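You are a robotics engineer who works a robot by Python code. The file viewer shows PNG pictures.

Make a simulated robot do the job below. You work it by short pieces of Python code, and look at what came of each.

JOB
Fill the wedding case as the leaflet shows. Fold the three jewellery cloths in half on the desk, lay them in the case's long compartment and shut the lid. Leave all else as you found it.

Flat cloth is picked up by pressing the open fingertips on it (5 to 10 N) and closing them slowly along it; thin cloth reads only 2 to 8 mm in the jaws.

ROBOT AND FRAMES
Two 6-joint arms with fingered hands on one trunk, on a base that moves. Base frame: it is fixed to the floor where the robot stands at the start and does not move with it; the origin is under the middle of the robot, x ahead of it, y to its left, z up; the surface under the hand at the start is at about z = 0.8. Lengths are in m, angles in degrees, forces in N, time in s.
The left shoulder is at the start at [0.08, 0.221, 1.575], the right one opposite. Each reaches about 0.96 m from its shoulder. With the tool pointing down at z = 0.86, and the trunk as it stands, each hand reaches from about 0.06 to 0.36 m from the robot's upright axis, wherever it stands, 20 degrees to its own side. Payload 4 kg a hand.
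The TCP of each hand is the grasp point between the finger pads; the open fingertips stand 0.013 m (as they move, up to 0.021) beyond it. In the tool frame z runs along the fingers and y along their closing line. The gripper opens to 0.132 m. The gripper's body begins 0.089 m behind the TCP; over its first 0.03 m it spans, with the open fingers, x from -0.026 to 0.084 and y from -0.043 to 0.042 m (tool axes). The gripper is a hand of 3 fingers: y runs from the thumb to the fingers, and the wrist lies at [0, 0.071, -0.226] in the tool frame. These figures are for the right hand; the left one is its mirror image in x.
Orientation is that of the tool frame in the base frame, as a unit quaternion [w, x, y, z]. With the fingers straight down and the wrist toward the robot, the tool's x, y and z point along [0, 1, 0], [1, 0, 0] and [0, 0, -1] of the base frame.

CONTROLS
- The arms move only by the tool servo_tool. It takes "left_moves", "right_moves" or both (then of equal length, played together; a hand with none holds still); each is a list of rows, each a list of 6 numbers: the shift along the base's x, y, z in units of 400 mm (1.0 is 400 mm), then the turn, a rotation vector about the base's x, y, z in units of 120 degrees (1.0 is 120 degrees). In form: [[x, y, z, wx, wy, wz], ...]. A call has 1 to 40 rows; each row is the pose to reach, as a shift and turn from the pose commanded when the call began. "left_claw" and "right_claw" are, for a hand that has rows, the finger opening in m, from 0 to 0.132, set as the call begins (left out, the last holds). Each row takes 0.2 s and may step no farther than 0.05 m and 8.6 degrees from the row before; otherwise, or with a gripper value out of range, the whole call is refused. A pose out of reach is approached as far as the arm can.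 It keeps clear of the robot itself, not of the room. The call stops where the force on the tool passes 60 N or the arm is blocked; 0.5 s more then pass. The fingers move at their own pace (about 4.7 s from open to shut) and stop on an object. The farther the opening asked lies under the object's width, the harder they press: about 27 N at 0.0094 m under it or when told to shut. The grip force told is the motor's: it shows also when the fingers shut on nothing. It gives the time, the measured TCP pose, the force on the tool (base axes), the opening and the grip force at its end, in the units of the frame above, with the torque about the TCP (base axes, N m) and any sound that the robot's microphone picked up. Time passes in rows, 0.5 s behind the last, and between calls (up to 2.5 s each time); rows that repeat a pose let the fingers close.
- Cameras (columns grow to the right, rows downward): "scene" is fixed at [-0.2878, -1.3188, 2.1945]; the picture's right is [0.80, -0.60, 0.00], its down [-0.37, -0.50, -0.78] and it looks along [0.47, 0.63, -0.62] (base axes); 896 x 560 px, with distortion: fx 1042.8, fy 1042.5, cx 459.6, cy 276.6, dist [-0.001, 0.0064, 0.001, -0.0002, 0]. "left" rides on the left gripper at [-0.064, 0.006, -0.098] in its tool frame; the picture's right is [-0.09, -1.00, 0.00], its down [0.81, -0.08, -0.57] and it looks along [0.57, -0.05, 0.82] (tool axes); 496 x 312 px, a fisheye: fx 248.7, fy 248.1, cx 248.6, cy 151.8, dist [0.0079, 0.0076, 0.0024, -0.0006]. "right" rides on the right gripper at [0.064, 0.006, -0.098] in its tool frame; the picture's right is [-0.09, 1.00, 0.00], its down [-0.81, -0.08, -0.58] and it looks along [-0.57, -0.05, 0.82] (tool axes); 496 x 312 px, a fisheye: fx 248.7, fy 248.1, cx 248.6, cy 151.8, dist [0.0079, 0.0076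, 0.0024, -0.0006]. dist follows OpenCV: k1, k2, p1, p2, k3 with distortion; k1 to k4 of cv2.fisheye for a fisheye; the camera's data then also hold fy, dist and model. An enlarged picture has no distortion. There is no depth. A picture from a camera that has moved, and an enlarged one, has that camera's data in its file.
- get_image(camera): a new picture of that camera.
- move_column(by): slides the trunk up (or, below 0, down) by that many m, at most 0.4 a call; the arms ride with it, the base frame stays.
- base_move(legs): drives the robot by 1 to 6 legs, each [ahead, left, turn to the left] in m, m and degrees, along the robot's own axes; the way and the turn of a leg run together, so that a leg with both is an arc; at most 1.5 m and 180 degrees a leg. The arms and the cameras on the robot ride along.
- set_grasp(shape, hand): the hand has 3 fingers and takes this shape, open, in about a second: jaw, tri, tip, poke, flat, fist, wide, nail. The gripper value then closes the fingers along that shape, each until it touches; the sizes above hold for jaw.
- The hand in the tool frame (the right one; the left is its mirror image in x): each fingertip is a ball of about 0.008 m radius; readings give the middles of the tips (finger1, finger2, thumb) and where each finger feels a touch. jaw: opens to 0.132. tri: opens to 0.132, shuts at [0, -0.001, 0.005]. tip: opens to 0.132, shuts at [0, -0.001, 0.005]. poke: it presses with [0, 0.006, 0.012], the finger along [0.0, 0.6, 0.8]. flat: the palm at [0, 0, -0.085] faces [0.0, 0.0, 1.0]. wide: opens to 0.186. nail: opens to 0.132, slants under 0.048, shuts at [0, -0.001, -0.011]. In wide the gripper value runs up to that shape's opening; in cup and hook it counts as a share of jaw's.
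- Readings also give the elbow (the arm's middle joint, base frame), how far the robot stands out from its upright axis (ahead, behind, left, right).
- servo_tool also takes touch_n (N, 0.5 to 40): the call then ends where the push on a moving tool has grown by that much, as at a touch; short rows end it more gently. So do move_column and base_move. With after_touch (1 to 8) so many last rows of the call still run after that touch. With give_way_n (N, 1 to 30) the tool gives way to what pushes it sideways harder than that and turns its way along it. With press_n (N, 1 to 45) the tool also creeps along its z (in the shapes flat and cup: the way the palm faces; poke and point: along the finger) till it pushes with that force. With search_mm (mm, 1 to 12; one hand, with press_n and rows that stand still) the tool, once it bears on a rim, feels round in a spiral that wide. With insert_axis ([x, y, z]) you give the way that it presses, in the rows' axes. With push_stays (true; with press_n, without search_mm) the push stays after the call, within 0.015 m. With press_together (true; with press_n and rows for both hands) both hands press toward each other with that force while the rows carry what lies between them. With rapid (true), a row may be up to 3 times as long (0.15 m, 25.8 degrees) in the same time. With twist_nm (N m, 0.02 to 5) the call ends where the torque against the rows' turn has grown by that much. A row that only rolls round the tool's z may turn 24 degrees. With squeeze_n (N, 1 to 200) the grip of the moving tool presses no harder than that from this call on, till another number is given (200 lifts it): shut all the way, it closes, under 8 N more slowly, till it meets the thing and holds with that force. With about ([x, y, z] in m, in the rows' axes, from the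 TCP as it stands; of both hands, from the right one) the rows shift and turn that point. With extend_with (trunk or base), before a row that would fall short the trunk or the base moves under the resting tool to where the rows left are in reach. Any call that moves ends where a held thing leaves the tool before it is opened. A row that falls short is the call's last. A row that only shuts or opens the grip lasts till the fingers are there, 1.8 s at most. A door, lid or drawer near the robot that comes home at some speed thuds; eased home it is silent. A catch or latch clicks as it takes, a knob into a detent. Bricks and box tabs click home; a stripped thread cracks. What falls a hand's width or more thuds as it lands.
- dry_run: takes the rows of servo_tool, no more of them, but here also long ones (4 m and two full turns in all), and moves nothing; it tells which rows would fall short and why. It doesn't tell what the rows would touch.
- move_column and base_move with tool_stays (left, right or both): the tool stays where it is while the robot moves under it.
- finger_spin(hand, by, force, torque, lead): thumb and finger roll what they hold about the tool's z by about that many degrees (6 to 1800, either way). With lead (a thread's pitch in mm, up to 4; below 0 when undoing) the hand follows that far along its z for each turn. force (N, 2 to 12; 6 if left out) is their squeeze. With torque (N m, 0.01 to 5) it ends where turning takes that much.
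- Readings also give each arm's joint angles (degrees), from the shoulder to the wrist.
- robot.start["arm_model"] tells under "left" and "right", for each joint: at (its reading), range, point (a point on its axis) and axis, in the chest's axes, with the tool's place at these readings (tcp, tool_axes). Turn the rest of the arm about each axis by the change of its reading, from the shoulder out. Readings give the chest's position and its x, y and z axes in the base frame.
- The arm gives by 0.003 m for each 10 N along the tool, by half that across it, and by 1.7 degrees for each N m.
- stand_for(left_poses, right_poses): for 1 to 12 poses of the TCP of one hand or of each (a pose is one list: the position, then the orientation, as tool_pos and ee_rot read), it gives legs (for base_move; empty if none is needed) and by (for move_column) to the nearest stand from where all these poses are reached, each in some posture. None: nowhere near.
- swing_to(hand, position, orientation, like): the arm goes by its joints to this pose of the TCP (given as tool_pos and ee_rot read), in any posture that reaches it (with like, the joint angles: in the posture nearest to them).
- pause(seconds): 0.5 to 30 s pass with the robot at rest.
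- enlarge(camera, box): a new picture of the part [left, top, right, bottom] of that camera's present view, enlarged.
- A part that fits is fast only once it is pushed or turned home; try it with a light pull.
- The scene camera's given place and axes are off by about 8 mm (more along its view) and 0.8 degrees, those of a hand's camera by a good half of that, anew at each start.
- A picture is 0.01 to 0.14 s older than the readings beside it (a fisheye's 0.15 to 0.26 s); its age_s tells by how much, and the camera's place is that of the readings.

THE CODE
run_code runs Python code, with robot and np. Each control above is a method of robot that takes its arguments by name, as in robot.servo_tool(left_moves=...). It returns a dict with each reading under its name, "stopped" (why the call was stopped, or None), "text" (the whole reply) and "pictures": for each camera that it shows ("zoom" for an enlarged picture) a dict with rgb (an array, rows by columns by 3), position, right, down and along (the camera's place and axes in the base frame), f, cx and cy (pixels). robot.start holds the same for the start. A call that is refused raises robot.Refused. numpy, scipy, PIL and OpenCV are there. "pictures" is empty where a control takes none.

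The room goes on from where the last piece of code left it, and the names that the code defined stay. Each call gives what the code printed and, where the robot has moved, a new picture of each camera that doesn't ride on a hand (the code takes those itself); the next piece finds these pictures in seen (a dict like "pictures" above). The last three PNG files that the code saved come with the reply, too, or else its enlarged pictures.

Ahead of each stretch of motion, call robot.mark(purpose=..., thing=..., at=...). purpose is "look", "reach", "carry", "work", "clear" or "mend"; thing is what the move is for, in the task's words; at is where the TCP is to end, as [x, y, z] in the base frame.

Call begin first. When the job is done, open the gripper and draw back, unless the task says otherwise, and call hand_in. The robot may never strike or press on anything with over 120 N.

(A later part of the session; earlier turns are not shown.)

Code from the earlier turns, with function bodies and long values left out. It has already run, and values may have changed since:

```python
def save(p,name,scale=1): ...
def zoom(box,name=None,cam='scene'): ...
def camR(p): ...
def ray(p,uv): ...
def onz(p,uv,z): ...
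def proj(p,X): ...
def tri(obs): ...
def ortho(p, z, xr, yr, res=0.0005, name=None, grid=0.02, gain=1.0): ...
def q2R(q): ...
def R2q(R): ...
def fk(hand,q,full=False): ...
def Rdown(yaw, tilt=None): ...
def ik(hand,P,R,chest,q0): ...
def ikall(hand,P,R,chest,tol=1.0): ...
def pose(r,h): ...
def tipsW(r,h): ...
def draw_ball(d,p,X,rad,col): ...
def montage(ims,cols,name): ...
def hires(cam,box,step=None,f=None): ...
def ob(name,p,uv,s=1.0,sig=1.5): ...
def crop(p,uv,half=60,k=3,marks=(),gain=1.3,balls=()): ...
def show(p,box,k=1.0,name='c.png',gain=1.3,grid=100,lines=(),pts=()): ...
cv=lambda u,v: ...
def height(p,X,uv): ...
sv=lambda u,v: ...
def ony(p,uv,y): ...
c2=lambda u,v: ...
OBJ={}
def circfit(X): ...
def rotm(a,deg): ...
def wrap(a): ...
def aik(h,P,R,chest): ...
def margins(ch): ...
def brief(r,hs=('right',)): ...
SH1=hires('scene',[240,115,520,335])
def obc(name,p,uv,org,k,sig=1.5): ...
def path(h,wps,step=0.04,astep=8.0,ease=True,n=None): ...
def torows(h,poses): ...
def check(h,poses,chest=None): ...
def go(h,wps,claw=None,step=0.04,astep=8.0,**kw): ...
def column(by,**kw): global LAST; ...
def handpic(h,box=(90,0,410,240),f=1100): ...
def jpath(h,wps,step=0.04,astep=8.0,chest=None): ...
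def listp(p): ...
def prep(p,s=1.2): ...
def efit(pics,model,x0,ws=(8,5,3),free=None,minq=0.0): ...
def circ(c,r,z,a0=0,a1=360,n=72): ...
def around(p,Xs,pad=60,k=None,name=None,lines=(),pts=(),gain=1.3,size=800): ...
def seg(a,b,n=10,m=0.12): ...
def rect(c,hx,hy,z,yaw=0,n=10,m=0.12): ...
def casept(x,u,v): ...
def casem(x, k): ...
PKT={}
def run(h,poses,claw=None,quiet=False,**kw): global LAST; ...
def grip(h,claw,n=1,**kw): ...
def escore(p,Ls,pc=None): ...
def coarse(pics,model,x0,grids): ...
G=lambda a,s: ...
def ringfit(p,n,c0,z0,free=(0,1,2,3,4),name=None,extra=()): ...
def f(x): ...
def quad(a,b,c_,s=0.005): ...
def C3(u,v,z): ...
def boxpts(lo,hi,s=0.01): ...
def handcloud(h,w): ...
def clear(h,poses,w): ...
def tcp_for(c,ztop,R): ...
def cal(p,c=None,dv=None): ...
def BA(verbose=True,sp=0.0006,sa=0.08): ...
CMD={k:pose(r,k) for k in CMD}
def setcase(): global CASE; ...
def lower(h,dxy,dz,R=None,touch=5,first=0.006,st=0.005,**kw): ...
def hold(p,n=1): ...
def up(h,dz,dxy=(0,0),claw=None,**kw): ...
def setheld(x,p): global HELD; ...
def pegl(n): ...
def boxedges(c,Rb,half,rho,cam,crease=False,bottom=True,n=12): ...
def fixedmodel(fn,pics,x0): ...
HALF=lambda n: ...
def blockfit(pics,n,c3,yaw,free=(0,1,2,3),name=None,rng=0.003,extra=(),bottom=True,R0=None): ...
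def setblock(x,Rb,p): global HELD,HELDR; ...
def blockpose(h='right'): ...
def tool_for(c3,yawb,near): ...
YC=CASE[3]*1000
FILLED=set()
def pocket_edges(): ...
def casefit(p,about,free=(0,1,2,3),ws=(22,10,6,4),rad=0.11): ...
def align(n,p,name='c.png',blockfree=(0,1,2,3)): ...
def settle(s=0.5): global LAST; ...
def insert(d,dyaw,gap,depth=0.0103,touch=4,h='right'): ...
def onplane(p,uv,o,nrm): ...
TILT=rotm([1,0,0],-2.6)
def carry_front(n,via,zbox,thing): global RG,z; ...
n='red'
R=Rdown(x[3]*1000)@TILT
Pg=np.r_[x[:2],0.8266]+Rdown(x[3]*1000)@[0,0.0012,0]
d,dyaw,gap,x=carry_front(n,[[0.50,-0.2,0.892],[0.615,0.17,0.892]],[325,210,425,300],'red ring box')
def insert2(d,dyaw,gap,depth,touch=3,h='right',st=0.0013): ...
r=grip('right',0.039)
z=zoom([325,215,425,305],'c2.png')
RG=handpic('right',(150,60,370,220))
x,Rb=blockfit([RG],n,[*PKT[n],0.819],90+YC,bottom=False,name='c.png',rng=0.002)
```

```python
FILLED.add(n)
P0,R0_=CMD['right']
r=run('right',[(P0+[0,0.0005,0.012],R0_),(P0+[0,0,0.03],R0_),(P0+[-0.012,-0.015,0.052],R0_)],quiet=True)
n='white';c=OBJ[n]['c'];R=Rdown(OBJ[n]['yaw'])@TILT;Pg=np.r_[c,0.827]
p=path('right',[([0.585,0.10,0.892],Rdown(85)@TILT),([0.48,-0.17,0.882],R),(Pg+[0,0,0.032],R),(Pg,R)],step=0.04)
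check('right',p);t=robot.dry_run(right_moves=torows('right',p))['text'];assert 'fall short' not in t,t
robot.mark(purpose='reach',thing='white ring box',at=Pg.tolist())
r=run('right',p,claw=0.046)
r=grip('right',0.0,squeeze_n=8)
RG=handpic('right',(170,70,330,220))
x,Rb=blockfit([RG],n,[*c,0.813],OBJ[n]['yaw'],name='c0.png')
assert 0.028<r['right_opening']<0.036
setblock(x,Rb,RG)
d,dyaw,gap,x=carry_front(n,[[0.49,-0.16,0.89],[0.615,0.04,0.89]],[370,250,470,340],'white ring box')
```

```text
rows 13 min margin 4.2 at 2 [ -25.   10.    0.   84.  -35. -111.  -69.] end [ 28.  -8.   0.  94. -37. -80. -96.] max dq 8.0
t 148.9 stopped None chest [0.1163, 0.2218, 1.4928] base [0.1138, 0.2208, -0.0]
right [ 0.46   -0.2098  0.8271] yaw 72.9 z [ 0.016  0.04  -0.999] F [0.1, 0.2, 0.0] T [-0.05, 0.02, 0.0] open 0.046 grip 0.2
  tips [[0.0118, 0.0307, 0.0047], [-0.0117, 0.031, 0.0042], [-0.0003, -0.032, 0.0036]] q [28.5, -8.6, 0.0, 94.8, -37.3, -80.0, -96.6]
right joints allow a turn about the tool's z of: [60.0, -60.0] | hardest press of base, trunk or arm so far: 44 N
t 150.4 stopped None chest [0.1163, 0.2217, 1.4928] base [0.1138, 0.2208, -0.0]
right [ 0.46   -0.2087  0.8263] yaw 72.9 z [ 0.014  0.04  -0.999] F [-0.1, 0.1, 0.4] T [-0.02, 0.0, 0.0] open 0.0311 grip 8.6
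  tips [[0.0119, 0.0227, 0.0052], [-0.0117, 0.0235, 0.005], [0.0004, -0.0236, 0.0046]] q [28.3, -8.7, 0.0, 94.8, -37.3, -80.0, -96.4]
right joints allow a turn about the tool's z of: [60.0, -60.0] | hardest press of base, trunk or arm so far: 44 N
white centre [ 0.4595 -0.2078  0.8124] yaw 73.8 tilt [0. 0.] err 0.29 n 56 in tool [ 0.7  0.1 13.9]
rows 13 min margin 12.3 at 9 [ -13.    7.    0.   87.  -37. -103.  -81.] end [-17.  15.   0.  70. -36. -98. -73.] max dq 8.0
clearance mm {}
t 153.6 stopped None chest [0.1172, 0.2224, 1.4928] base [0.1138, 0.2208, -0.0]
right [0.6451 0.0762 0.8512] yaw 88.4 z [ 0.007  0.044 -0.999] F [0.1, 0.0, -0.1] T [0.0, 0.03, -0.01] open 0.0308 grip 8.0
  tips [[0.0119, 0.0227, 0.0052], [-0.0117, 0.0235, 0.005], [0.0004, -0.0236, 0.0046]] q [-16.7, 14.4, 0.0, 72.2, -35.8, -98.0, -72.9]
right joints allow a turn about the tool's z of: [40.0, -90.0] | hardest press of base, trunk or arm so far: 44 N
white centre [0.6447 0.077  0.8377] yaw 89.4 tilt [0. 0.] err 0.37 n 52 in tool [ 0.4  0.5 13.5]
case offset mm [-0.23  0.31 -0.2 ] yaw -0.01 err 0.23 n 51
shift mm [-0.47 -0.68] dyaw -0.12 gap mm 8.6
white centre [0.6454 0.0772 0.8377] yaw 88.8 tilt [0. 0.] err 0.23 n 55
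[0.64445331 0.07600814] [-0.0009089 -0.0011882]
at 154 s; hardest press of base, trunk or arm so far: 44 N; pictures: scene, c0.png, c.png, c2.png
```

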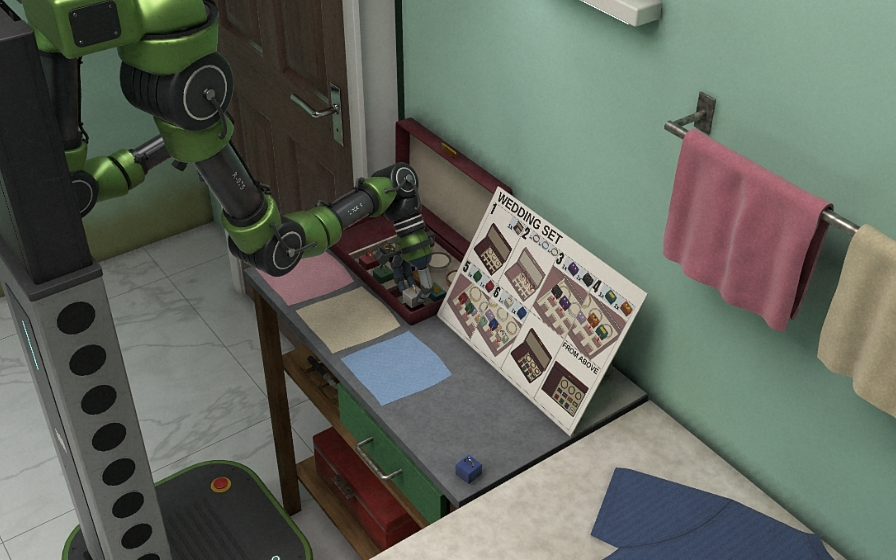

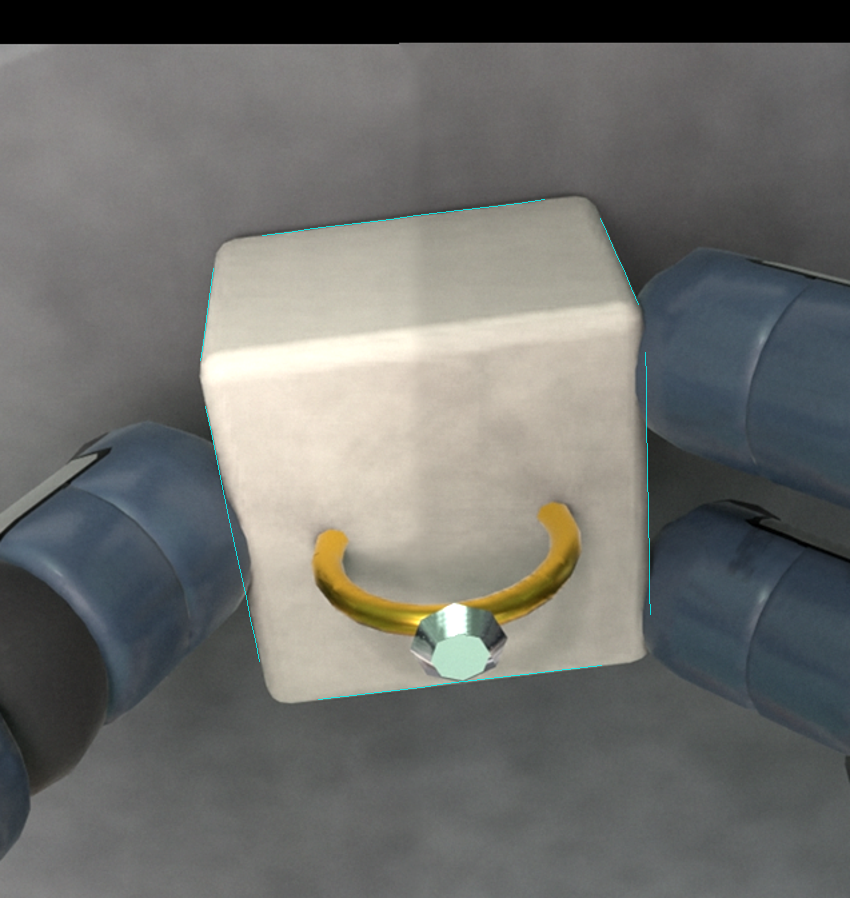

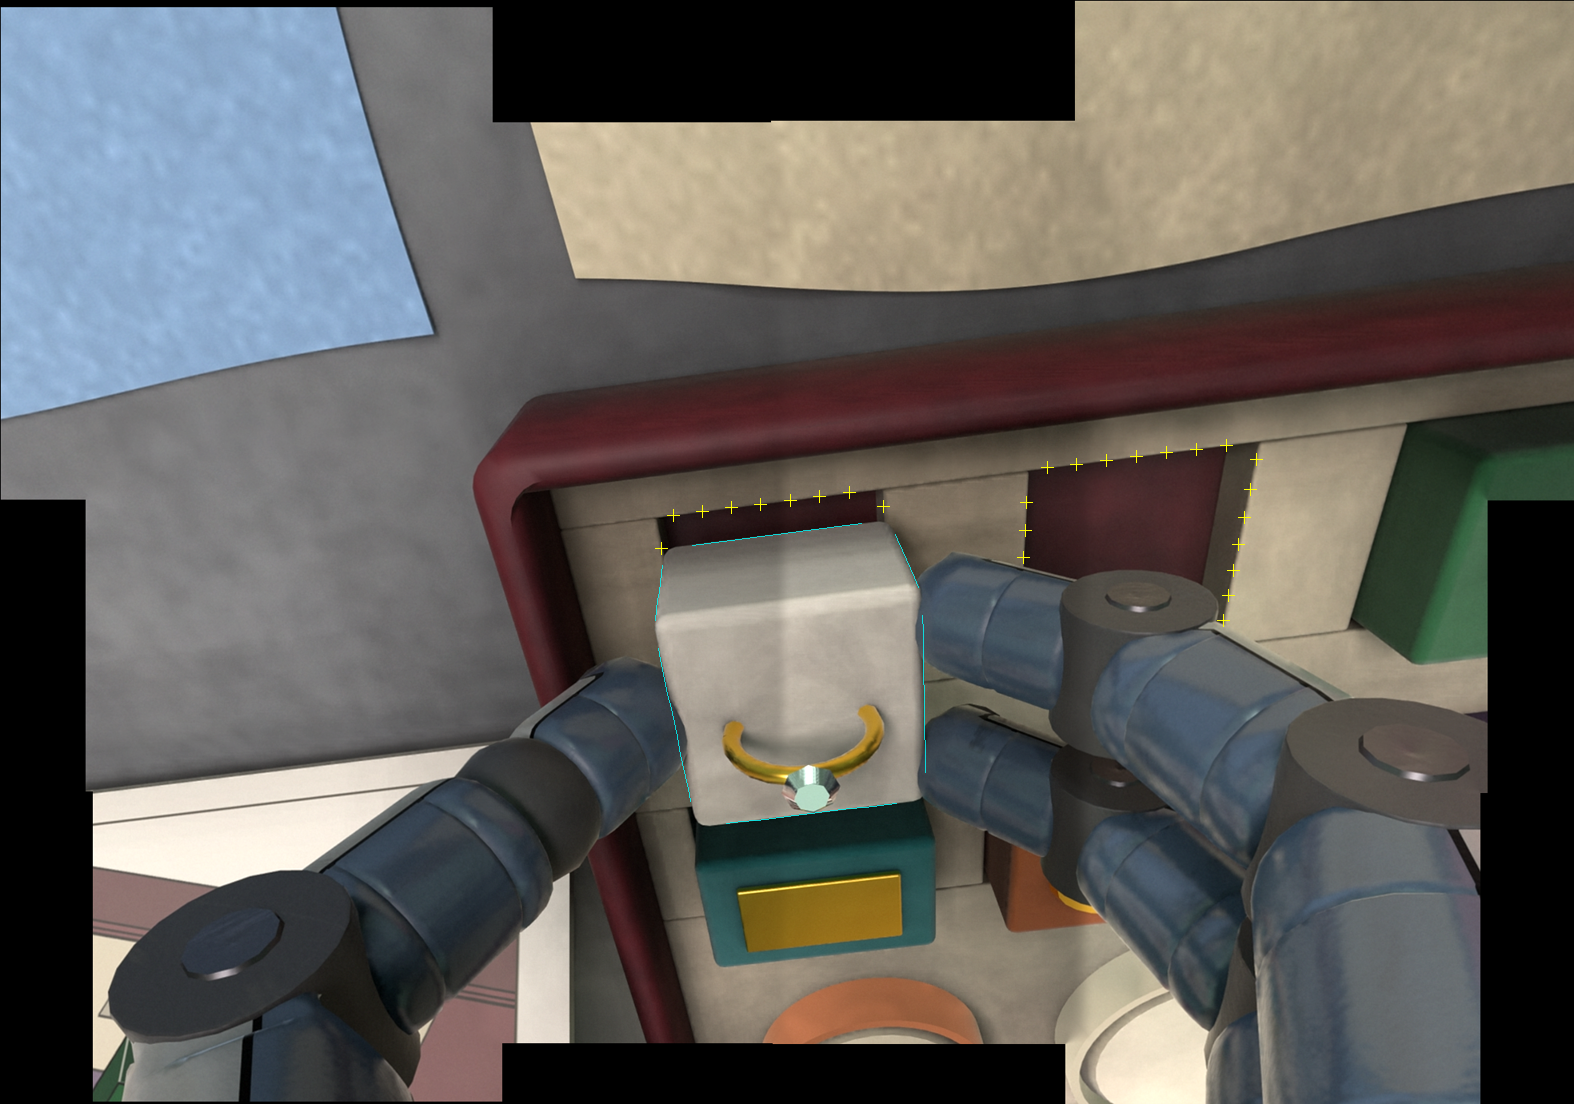

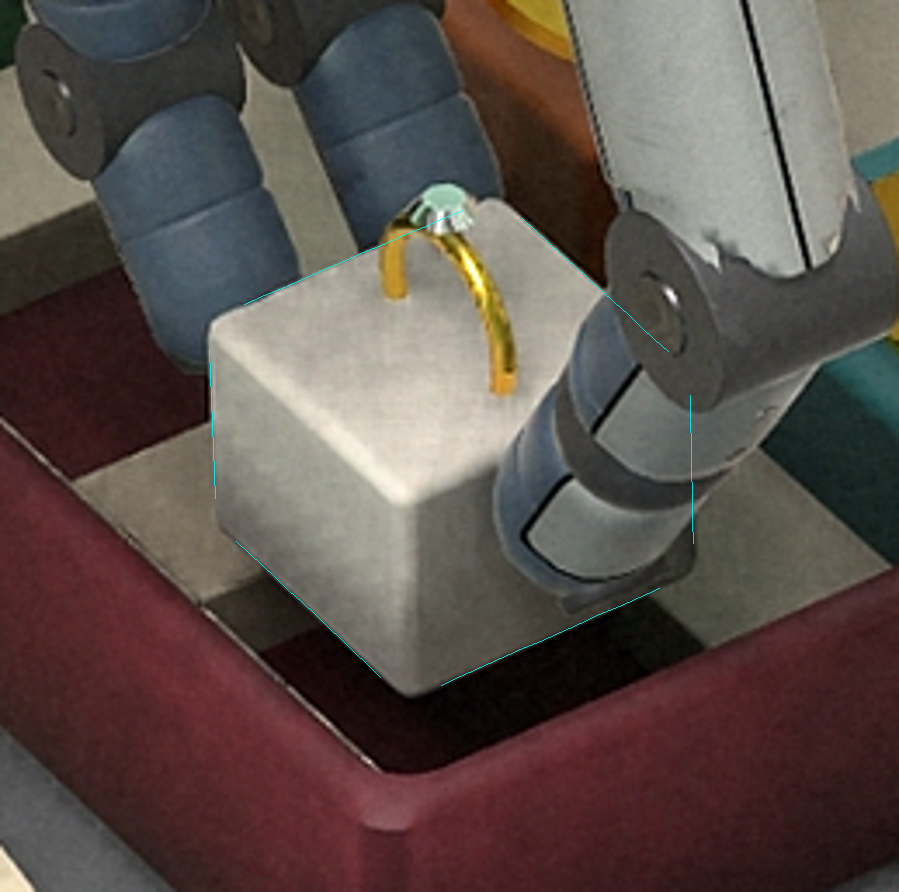

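```python
r=insert2([-0.0005,-0.0005],0.0,gap,0.0038)
z=zoom([370,250,470,340],'c2.png')
RG=handpic('right',(150,60,370,220));save(RG,'c.png',0.9)
```

```text
t 156.0 stopped None chest [0.1172, 0.2228, 1.4928] base [0.1138, 0.2208, -0.0]
right [0.6443 0.0755 0.8396] yaw 88.4 z [ 0.009  0.044 -0.999] F [0.4, 0.5, 0.9] T [-0.01, 0.07, 0.01] open 0.0308 grip 8.0
  tips [[0.0119, 0.0227, 0.0052], [-0.0117, 0.0235, 0.005], [0.0002, -0.023, 0.0041]] q [-16.7, 14.5, 0.0, 70.0, -35.6, -96.2, -71.7]
right joints allow a turn about the tool's z of: [50.0, -90.0] | hardest press of base, trunk or arm so far: 44 N
in the pocket by mm 3.0
at 156 s; hardest press of base, trunk or arm so far: 44 N; pictures: scene, c2.png, c.png
```

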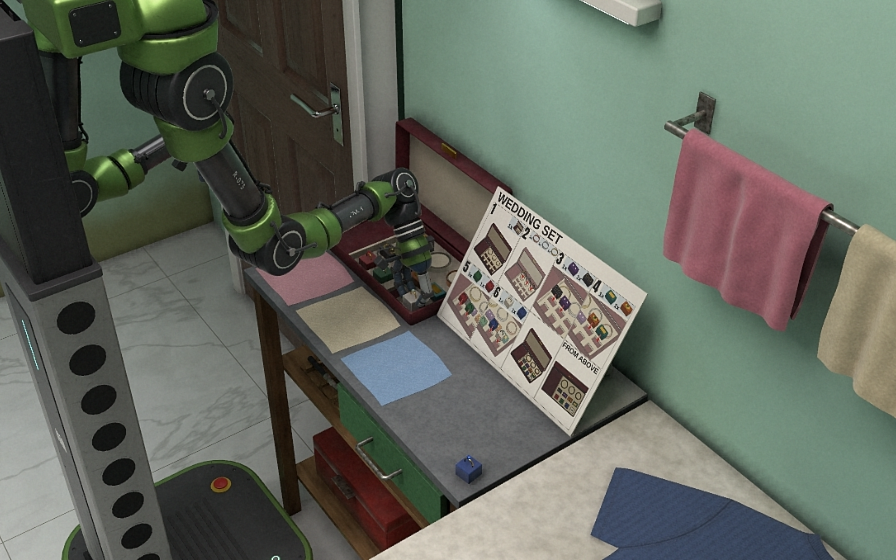

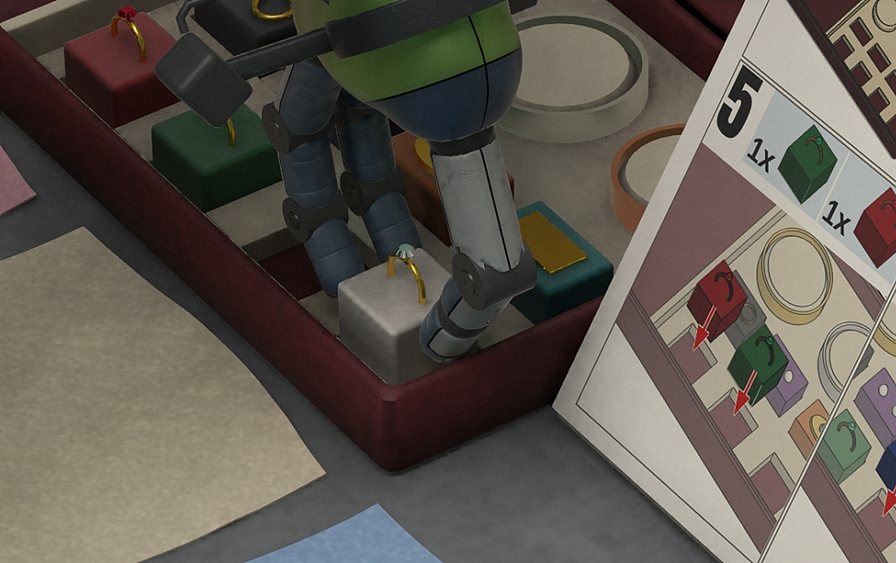

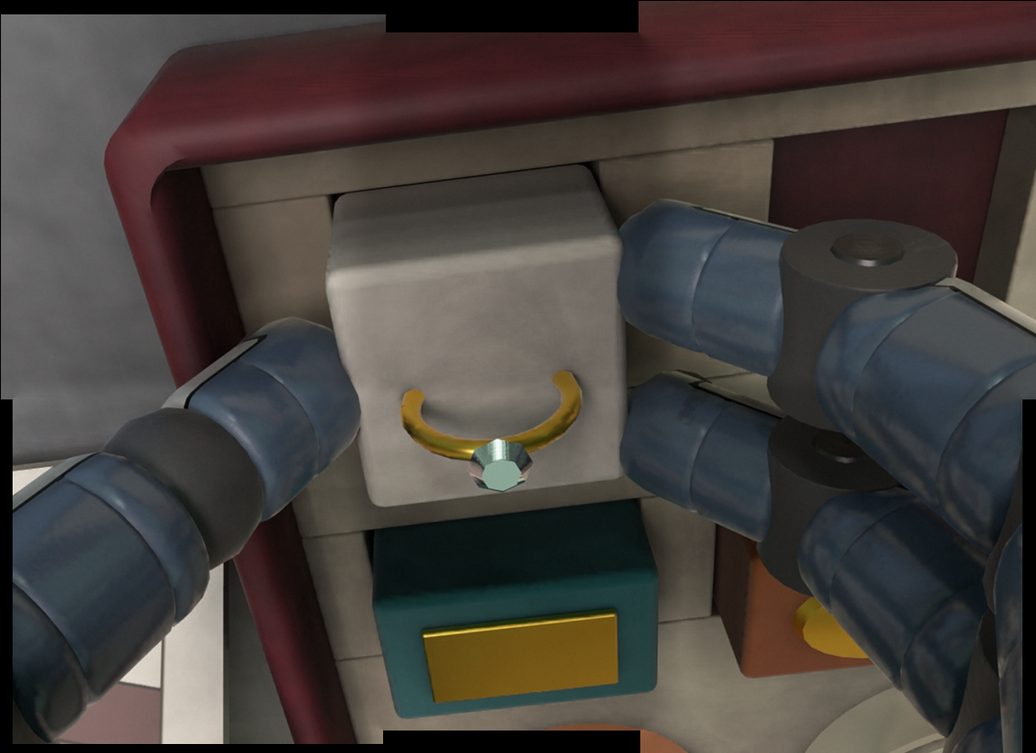

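```python
robot.mark(purpose='clear',thing='white ring box',at=(CMD['right'][0]+[0,0,0.045]).tolist())
r=grip('right',0.038)
z=zoom([370,250,470,340],'c2.png');z['cam']='scene'
RG=handpic('right',(150,60,370,220))
x,Rb=blockfit([RG],n,[*PKT[n],0.820],90+YC,bottom=False,name='c.png',rng=0.002)
```

```text
t 157.3 stopped None chest [0.1172, 0.2234, 1.4928] base [0.1138, 0.2209, -0.0]
right [0.6446 0.0764 0.8393] yaw 88.4 z [ 0.009  0.044 -0.999] F [0.3, 3.9, 0.9] T [0.02, 0.07, 0.0] open 0.0368 grip 0.0
  tips [[0.0119, 0.0259, 0.0051], [-0.0122, 0.0253, 0.005], [-0.0006, -0.0251, 0.0031]] q [-16.7, 14.6, 0.0, 69.8, -35.6, -96.2, -71.7]
right joints allow a turn about the tool's z of: [50.0, -90.0] | hardest press of base, trunk or arm so far: 44 N
white centre [0.6435 0.0782 0.8212] yaw 89.7 tilt [0. 0.] err 0.42 n 33 in tool [ 1.3  1.  18.2]
at 158 s; hardest press of base, trunk or arm so far: 44 N; pictures: scene, c2.png, c.png
```

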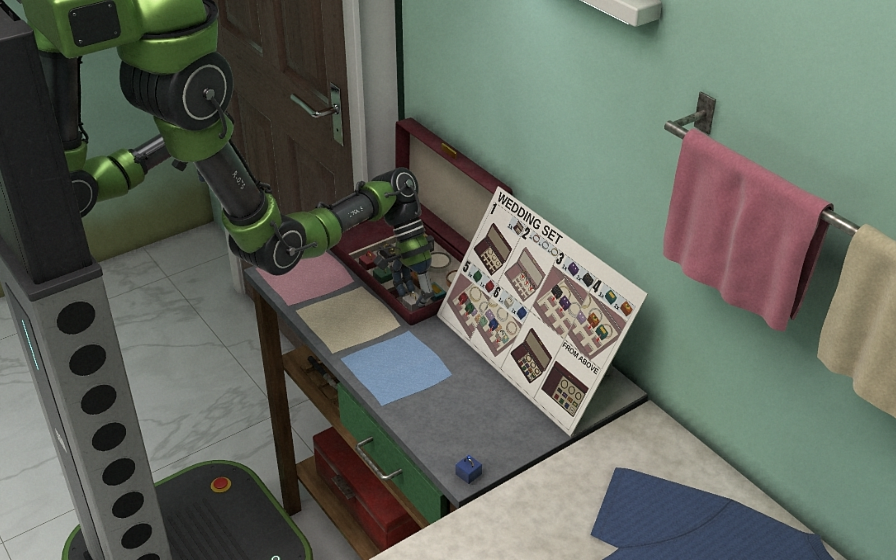

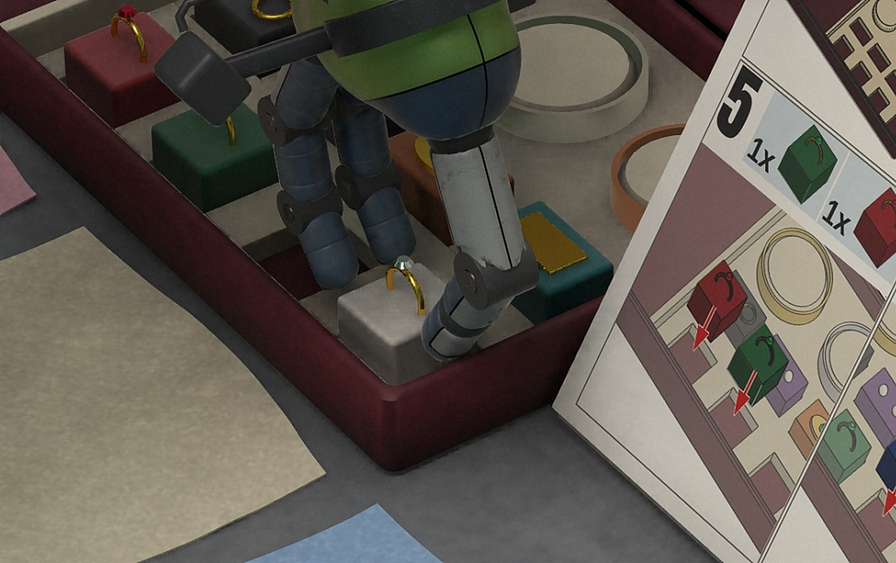

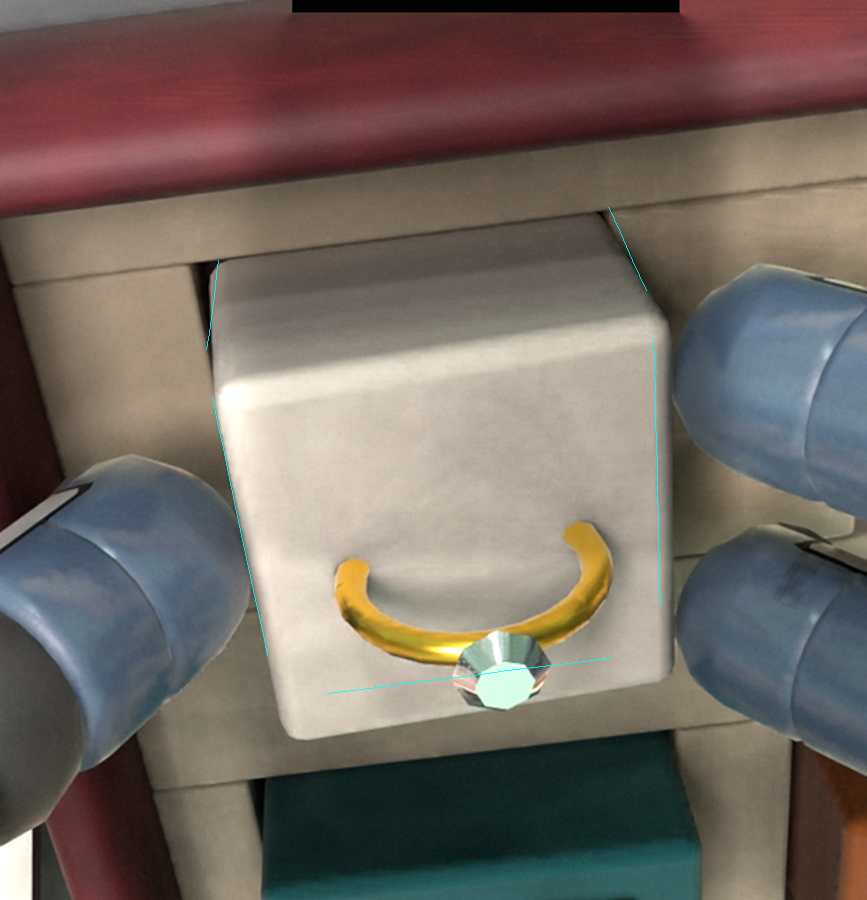

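```python
P0,R0_=CMD['right']
r=run('right',[(P0+[0,0,0.010],R0_),(P0+[0,0,0.026],R0_),(P0+[0,0,0.042],R0_)]);settle()
RG=handpic('right',(130,30,370,200))
z=zoom([370,250,470,340]);z['cam']='scene'
x,Rb=blockfit([RG,z],n,[*PKT[n],0.819],90+YC,bottom=False,name='c.png',rng=0.002)
```

```text
t 158.7 stopped None chest [0.1173, 0.2227, 1.4928] base [0.1138, 0.2208, -0.0]
right [0.6444 0.0753 0.881 ] yaw 88.4 z [ 0.009  0.044 -0.999] F [-0.3, 0.1, 0.1] T [-0.01, -0.03, -0.02] open 0.0375 grip 0.0
  tips [[0.0125, 0.0274, 0.0045], [-0.0122, 0.0253, 0.005], [0.0001, -0.0291, 0.0035]] q [-16.7, 13.5, 0.0, 78.4, -36.3, -102.2, -76.1]
right joints allow a turn about the tool's z of: [20.0, -90.0] | hardest press of base, trunk or arm so far: 44 N
white centre [0.6443 0.0769 0.8188] yaw 90.1 tilt [0. 0.] err 0.51 n 72 in tool [ 0.5 -1.3 62.2]
at 159 s; hardest press of base, trunk or arm so far: 44 N; pictures: scene, c.png
```

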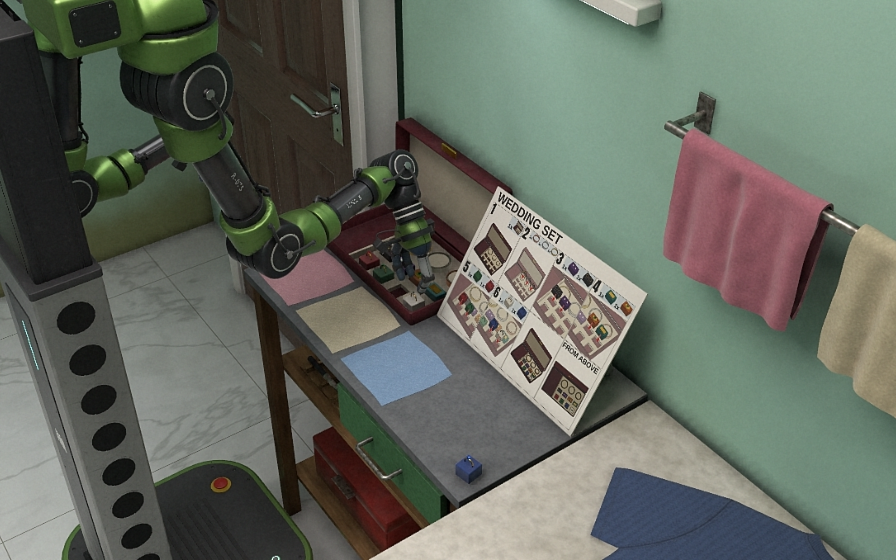

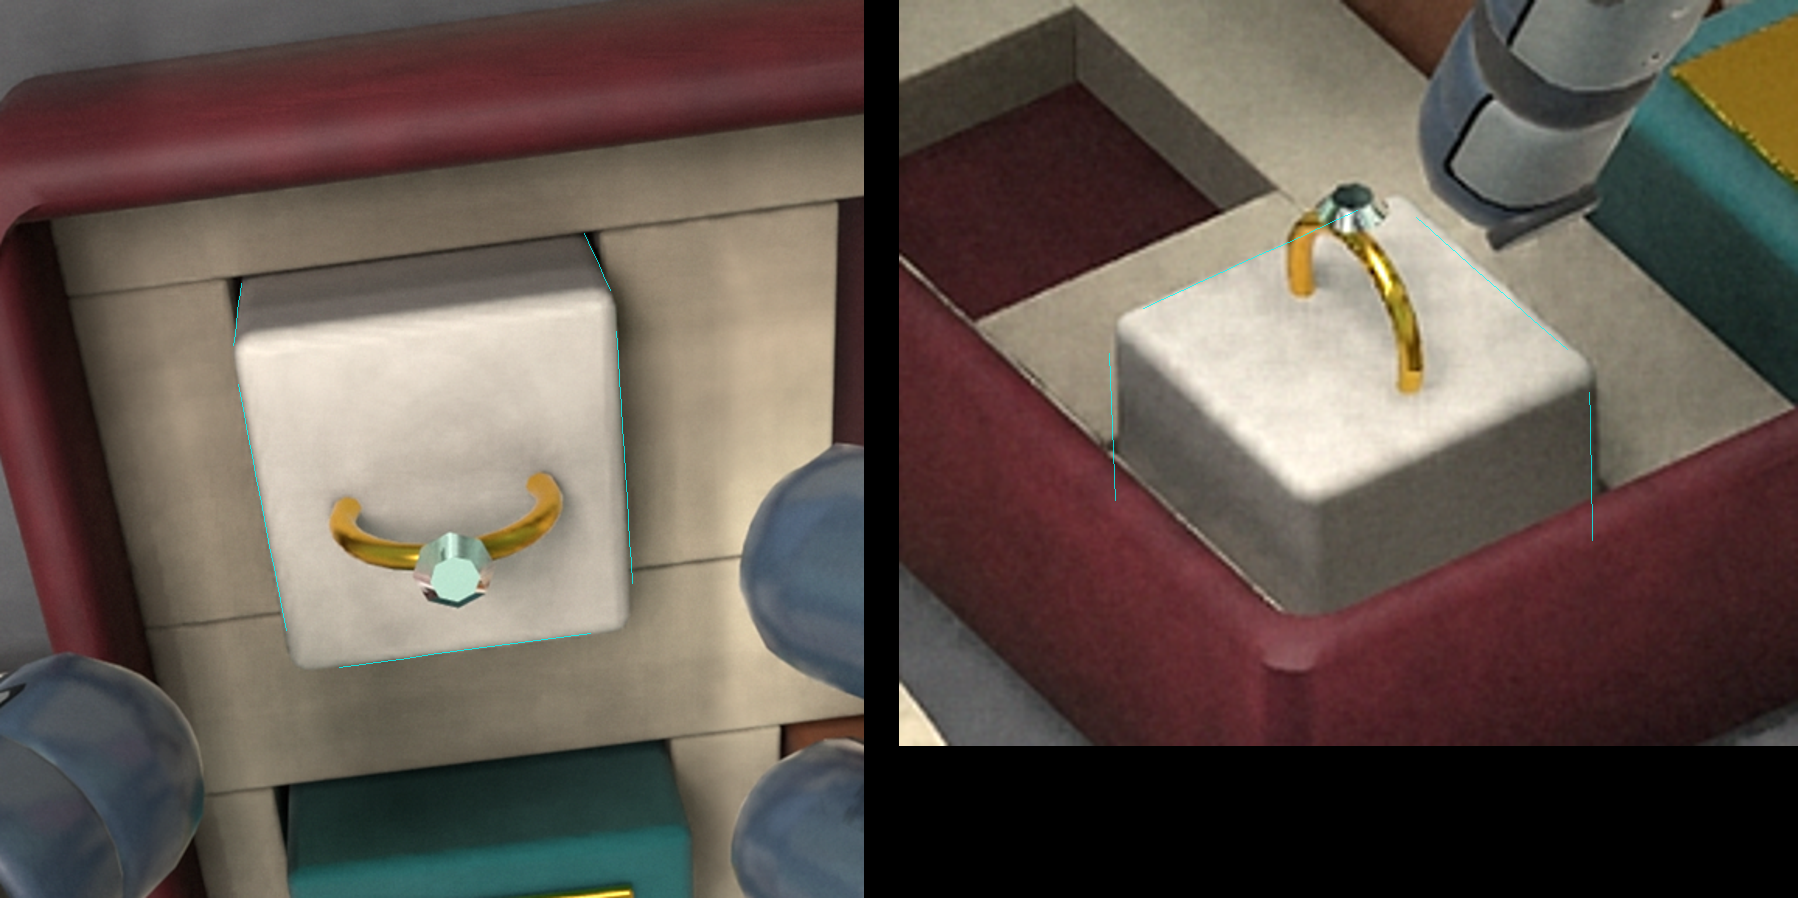

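```python
FILLED.add(n)
n='blue';c=OBJ[n]['c']+[-0.0008,0];R=Rdown(OBJ[n]['yaw'])@TILT;Pg=np.r_[c,0.8268]
p=path('right',[([0.60,-0.03,0.888],Rdown(91)@TILT),([0.482,-0.305,0.878],R),(Pg+[0,0,0.032],R),(Pg,R)],step=0.04)
check('right',p);t=robot.dry_run(right_moves=torows('right',p))['text'];assert 'fall short' not in t,t
robot.mark(purpose='reach',thing='blue ring box',at=Pg.tolist())
r=run('right',p,claw=0.046)
r=grip('right',0.0,squeeze_n=8)
RG=handpic('right',(170,70,330,220))
x,Rb=blockfit([RG],n,[*c,0.813],OBJ[n]['yaw'],name='c0.png')
assert 0.028<r['right_opening']<0.036
setblock(x,Rb,RG)
d,dyaw,gap,x=carry_front(n,[[0.495,-0.26,0.89],[0.605,0.08,0.893]],[355,235,455,325],'blue ring box')
```

```text
rows 13 min margin 13.8 at 0 [ -14.   11.    0.   81.  -37. -101.  -79.] end [  47.    2.    0.   84.  -24.  -56. -138.] max dq 7.0
t 162.2 stopped None chest [0.1166, 0.2213, 1.4928] base [0.1138, 0.2208, -0.0]
right [ 0.466  -0.3458  0.827 ] yaw 98.7 z [-0.011  0.045 -0.999] F [0.5, -0.1, 0.3] T [0.03, 0.09, -0.01] open 0.0453 grip 0.0
  tips [[0.0123, 0.0312, 0.0046], [-0.0125, 0.0315, 0.0053], [0.0006, -0.032, 0.004]] q [47.7, 1.9, 0.0, 83.9, -24.1, -56.0, -138.2]
right joints allow a turn about the tool's z of: [120.0, -20.0] | hardest press of base, trunk or arm so far: 44 N
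t 163.5 stopped None chest [0.1165, 0.2212, 1.4928] base [0.1138, 0.2208, -0.0]
right [ 0.466  -0.3455  0.827 ] yaw 98.7 z [-0.011  0.045 -0.999] F [0.3, -0.2, 0.2] T [0.03, 0.05, -0.01] open 0.0285 grip 8.5
  tips [[0.0116, 0.0241, 0.005], [-0.0118, 0.0243, 0.006], [-0.0003, -0.0225, 0.0044]] q [47.6, 1.8, 0.0, 84.0, -24.2, -55.9, -138.1]
right joints allow a turn about the tool's z of: [120.0, -20.0] | hardest press of base, trunk or arm so far: 44 N
blue centre [ 0.4654 -0.3441  0.8125] yaw 99.1 tilt [0. 0.] err 0.43 n 53 in tool [ 0.3  0.8 14.5]
rows 18 min margin 8.5 at 14 [ -20.   11.    0.   84.  -36. -106.  -76.] end [ -23.   19.    0.   65.  -34. -100.  -67.] max dq 10.0
clearance mm {}
t 167.6 stopped None chest [0.1171, 0.2226, 1.4928] base [0.1138, 0.2208, -0.0]
right [0.6457 0.1328 0.8522] yaw 88.9 z [-0.002  0.042 -0.999] F [0.0, -0.1, 0.2] T [0.02, 0.02, 0.0] open 0.0292 grip 7.9
  tips [[0.0116, 0.0241, 0.005], [-0.0121, 0.0234, 0.0049], [-0.0003, -0.0225, 0.0044]] q [-23.1, 18.1, 0.0, 67.0, -34.4, -100.6, -67.5]
right joints allow a turn about the tool's z of: [40.0, -100.0] | hardest press of base, trunk or arm so far: 44 N
blue centre [0.6455 0.134  0.8387] yaw 89.3 tilt [0. 0.] err 0.42 n 53 in tool [ 0.2  0.7 13.6]
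case offset mm [-0.59  0.19  0.1 ] yaw 0.03 err 0.17 n 18
shift mm [-0.89  0.  ] dyaw -0.04 gap mm 9.3
blue centre [0.6463 0.1342 0.8387] yaw 89.4 tilt [0. 0.] err 0.35 n 56
[0.64519862 0.13385146] [-0.00105219 -0.00038522]
at 168 s; hardest press of base, trunk or arm so far: 44 N; pictures: scene, c0.png, c.png, c2.png
```

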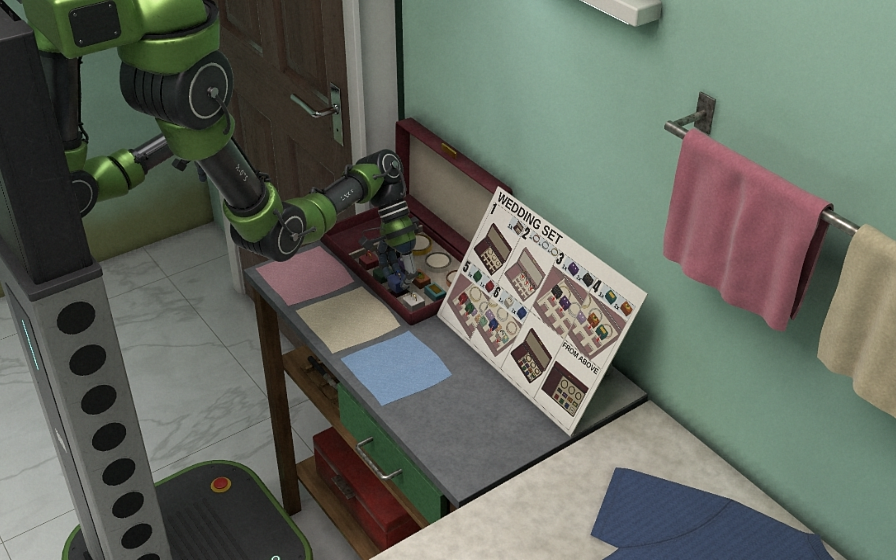

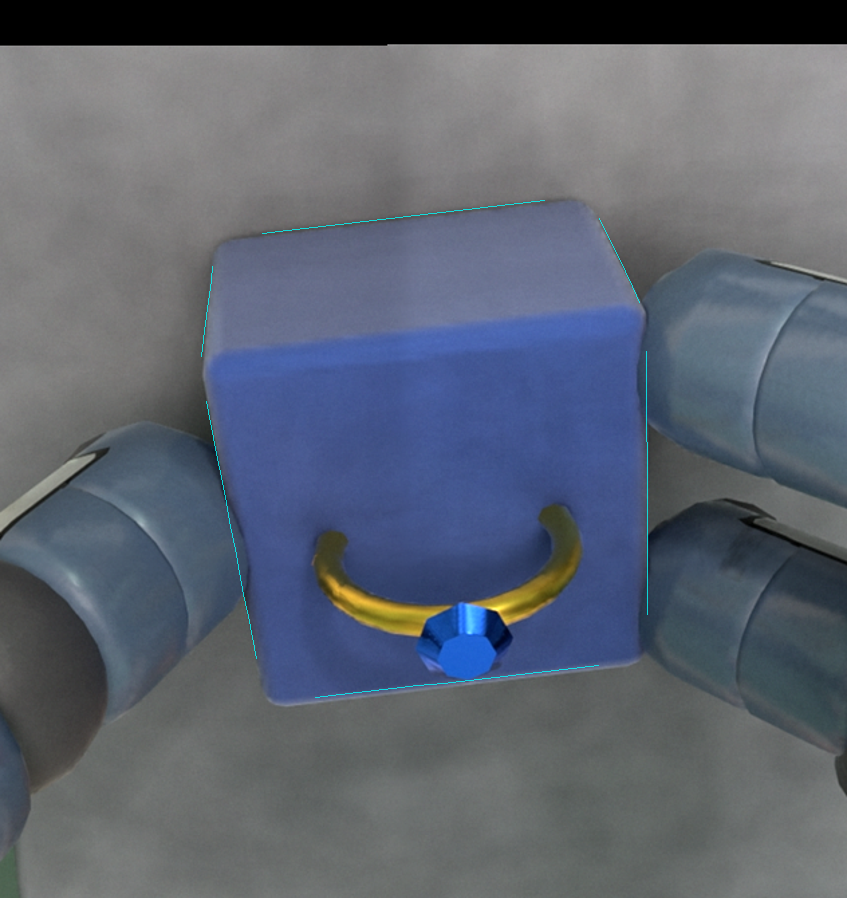

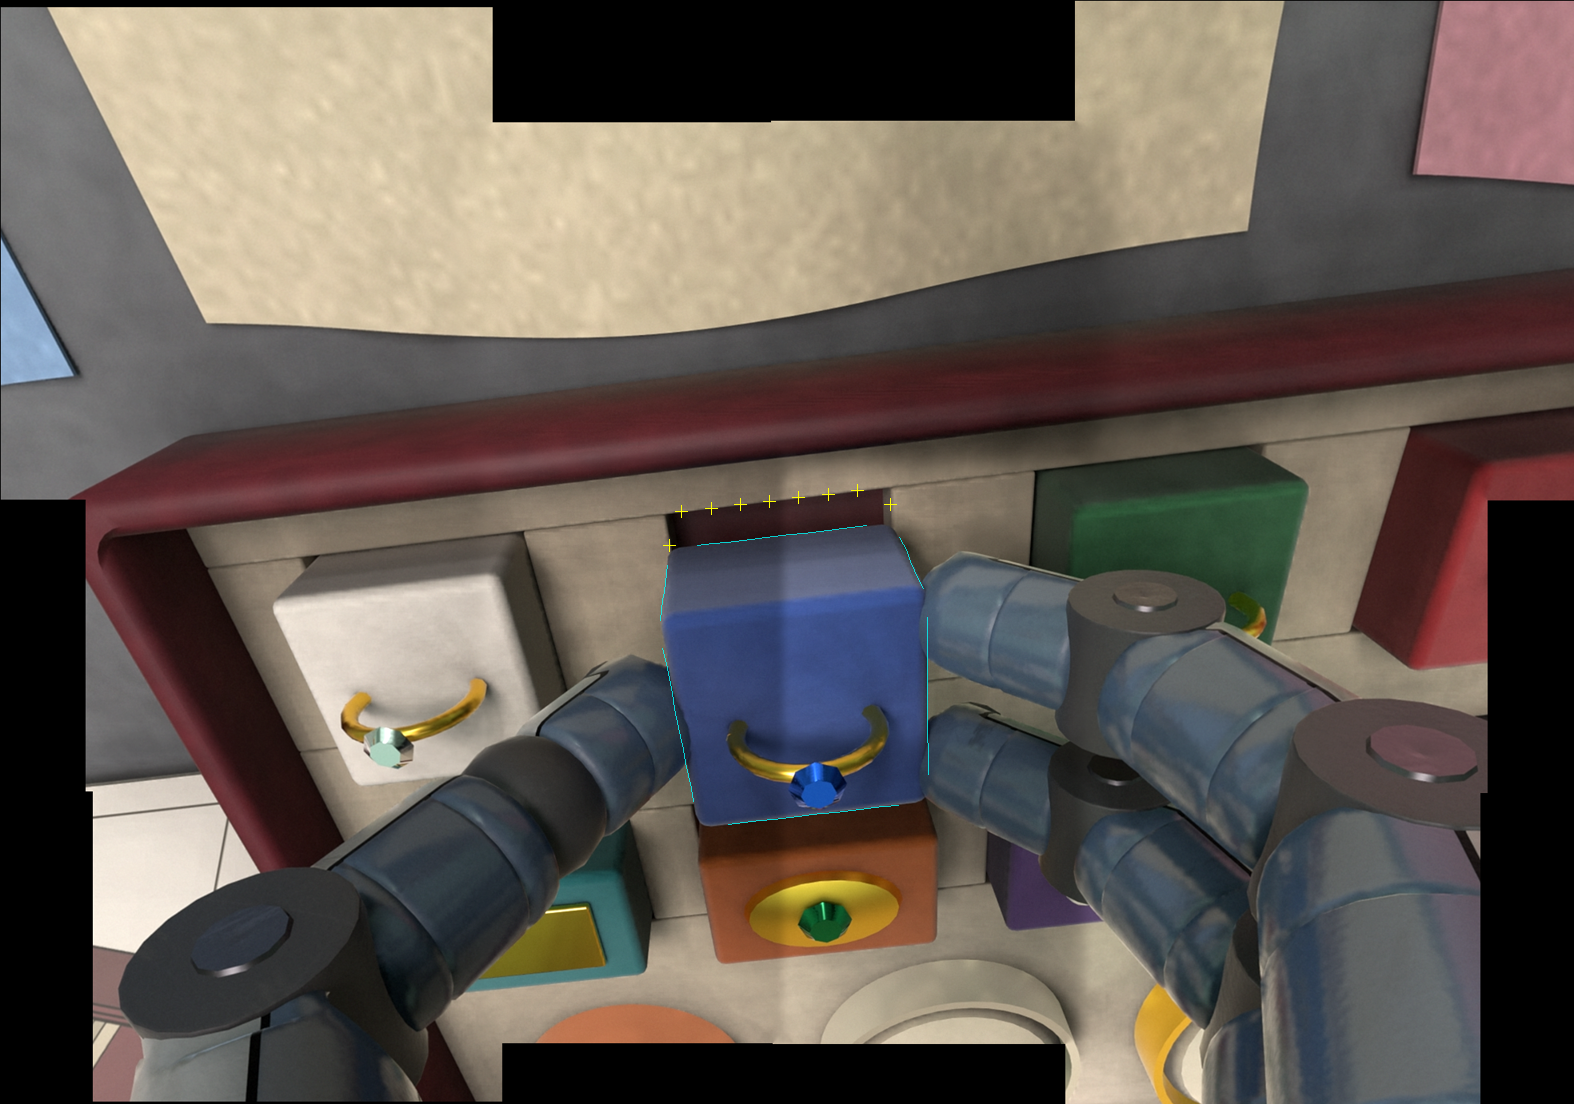

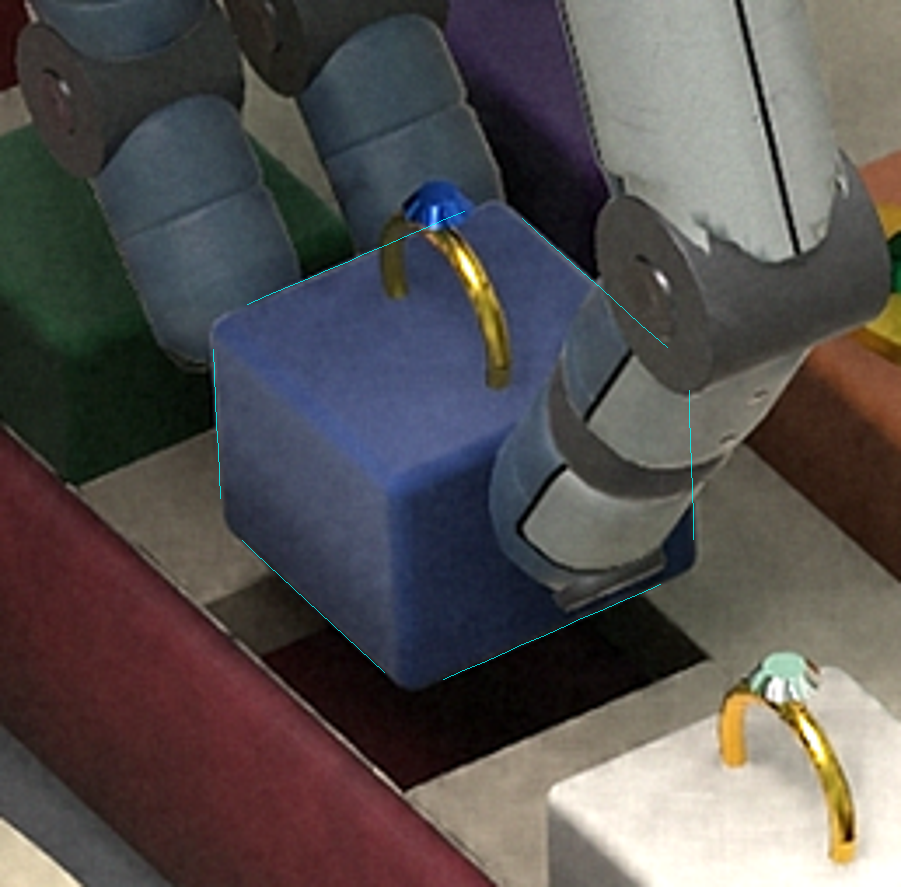

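```python
r=insert([-0.0007,0.0001],0.0,gap,depth=0.0095)
assert not r['stopped']
robot.mark(purpose='clear',thing='blue ring box',at=(CMD['right'][0]+[0,0,0.045]).tolist())
r=grip('right',0.038);FILLED.add(n)
SH2=hires('scene',[245,200,470,415])
save(SH2,'c2.png',0.9)
ortho(cal(SH2),0.8015,(0.41,0.63),(-0.15,0.42),res=0.0004,name='o1.png',grid=0.02,gain=1.3)
ortho(cal(SH1),0.8015,(0.41,0.63),(0.18,0.42),res=0.0004,name='o2.png',grid=0.02,gain=1.3);
```

```text
t 169.8 stopped None chest [0.1175, 0.2228, 1.4928] base [0.1138, 0.2208, -0.0]
right [0.6446 0.1329 0.8329] yaw 88.9 z [-0.002  0.042 -0.999] F [1.0, -0.4, 1.1] T [0.04, 0.03, 0.01] open 0.0294 grip 8.4
  tips [[0.0116, 0.0241, 0.005], [-0.0121, 0.0234, 0.0049], [-0.0003, -0.0225, 0.0044]] q [-23.1, 18.7, 0.0, 62.9, -34.1, -97.7, -65.4]
right joints allow a turn about the tool's z of: [250.0, -100.0] | hardest press of base, trunk or arm so far: 44 N
in the pocket by mm 10.0
t 170.8 stopped None chest [0.1173, 0.2228, 1.4928] base [0.1138, 0.2208, -0.0]
right [0.6442 0.1329 0.8326] yaw 88.9 z [-0.002  0.042 -0.999] F [0.0, -0.3, 0.4] T [0.05, 0.0, 0.01] open 0.0375 grip 0.1
  tips [[0.0117, 0.0267, 0.0049], [-0.0123, 0.0267, 0.0043], [0.0009, -0.0278, 0.004]] q [-23.1, 18.6, 0.0, 62.9, -34.1, -97.6, -65.4]
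right joints allow a turn about the tool's z of: [250.0, -100.0] | hardest press of base, trunk or arm so far: 44 N
at 171 s; hardest press of base, trunk or arm so far: 44 N; pictures: scene, c2.png, o1.png, o2.png
```

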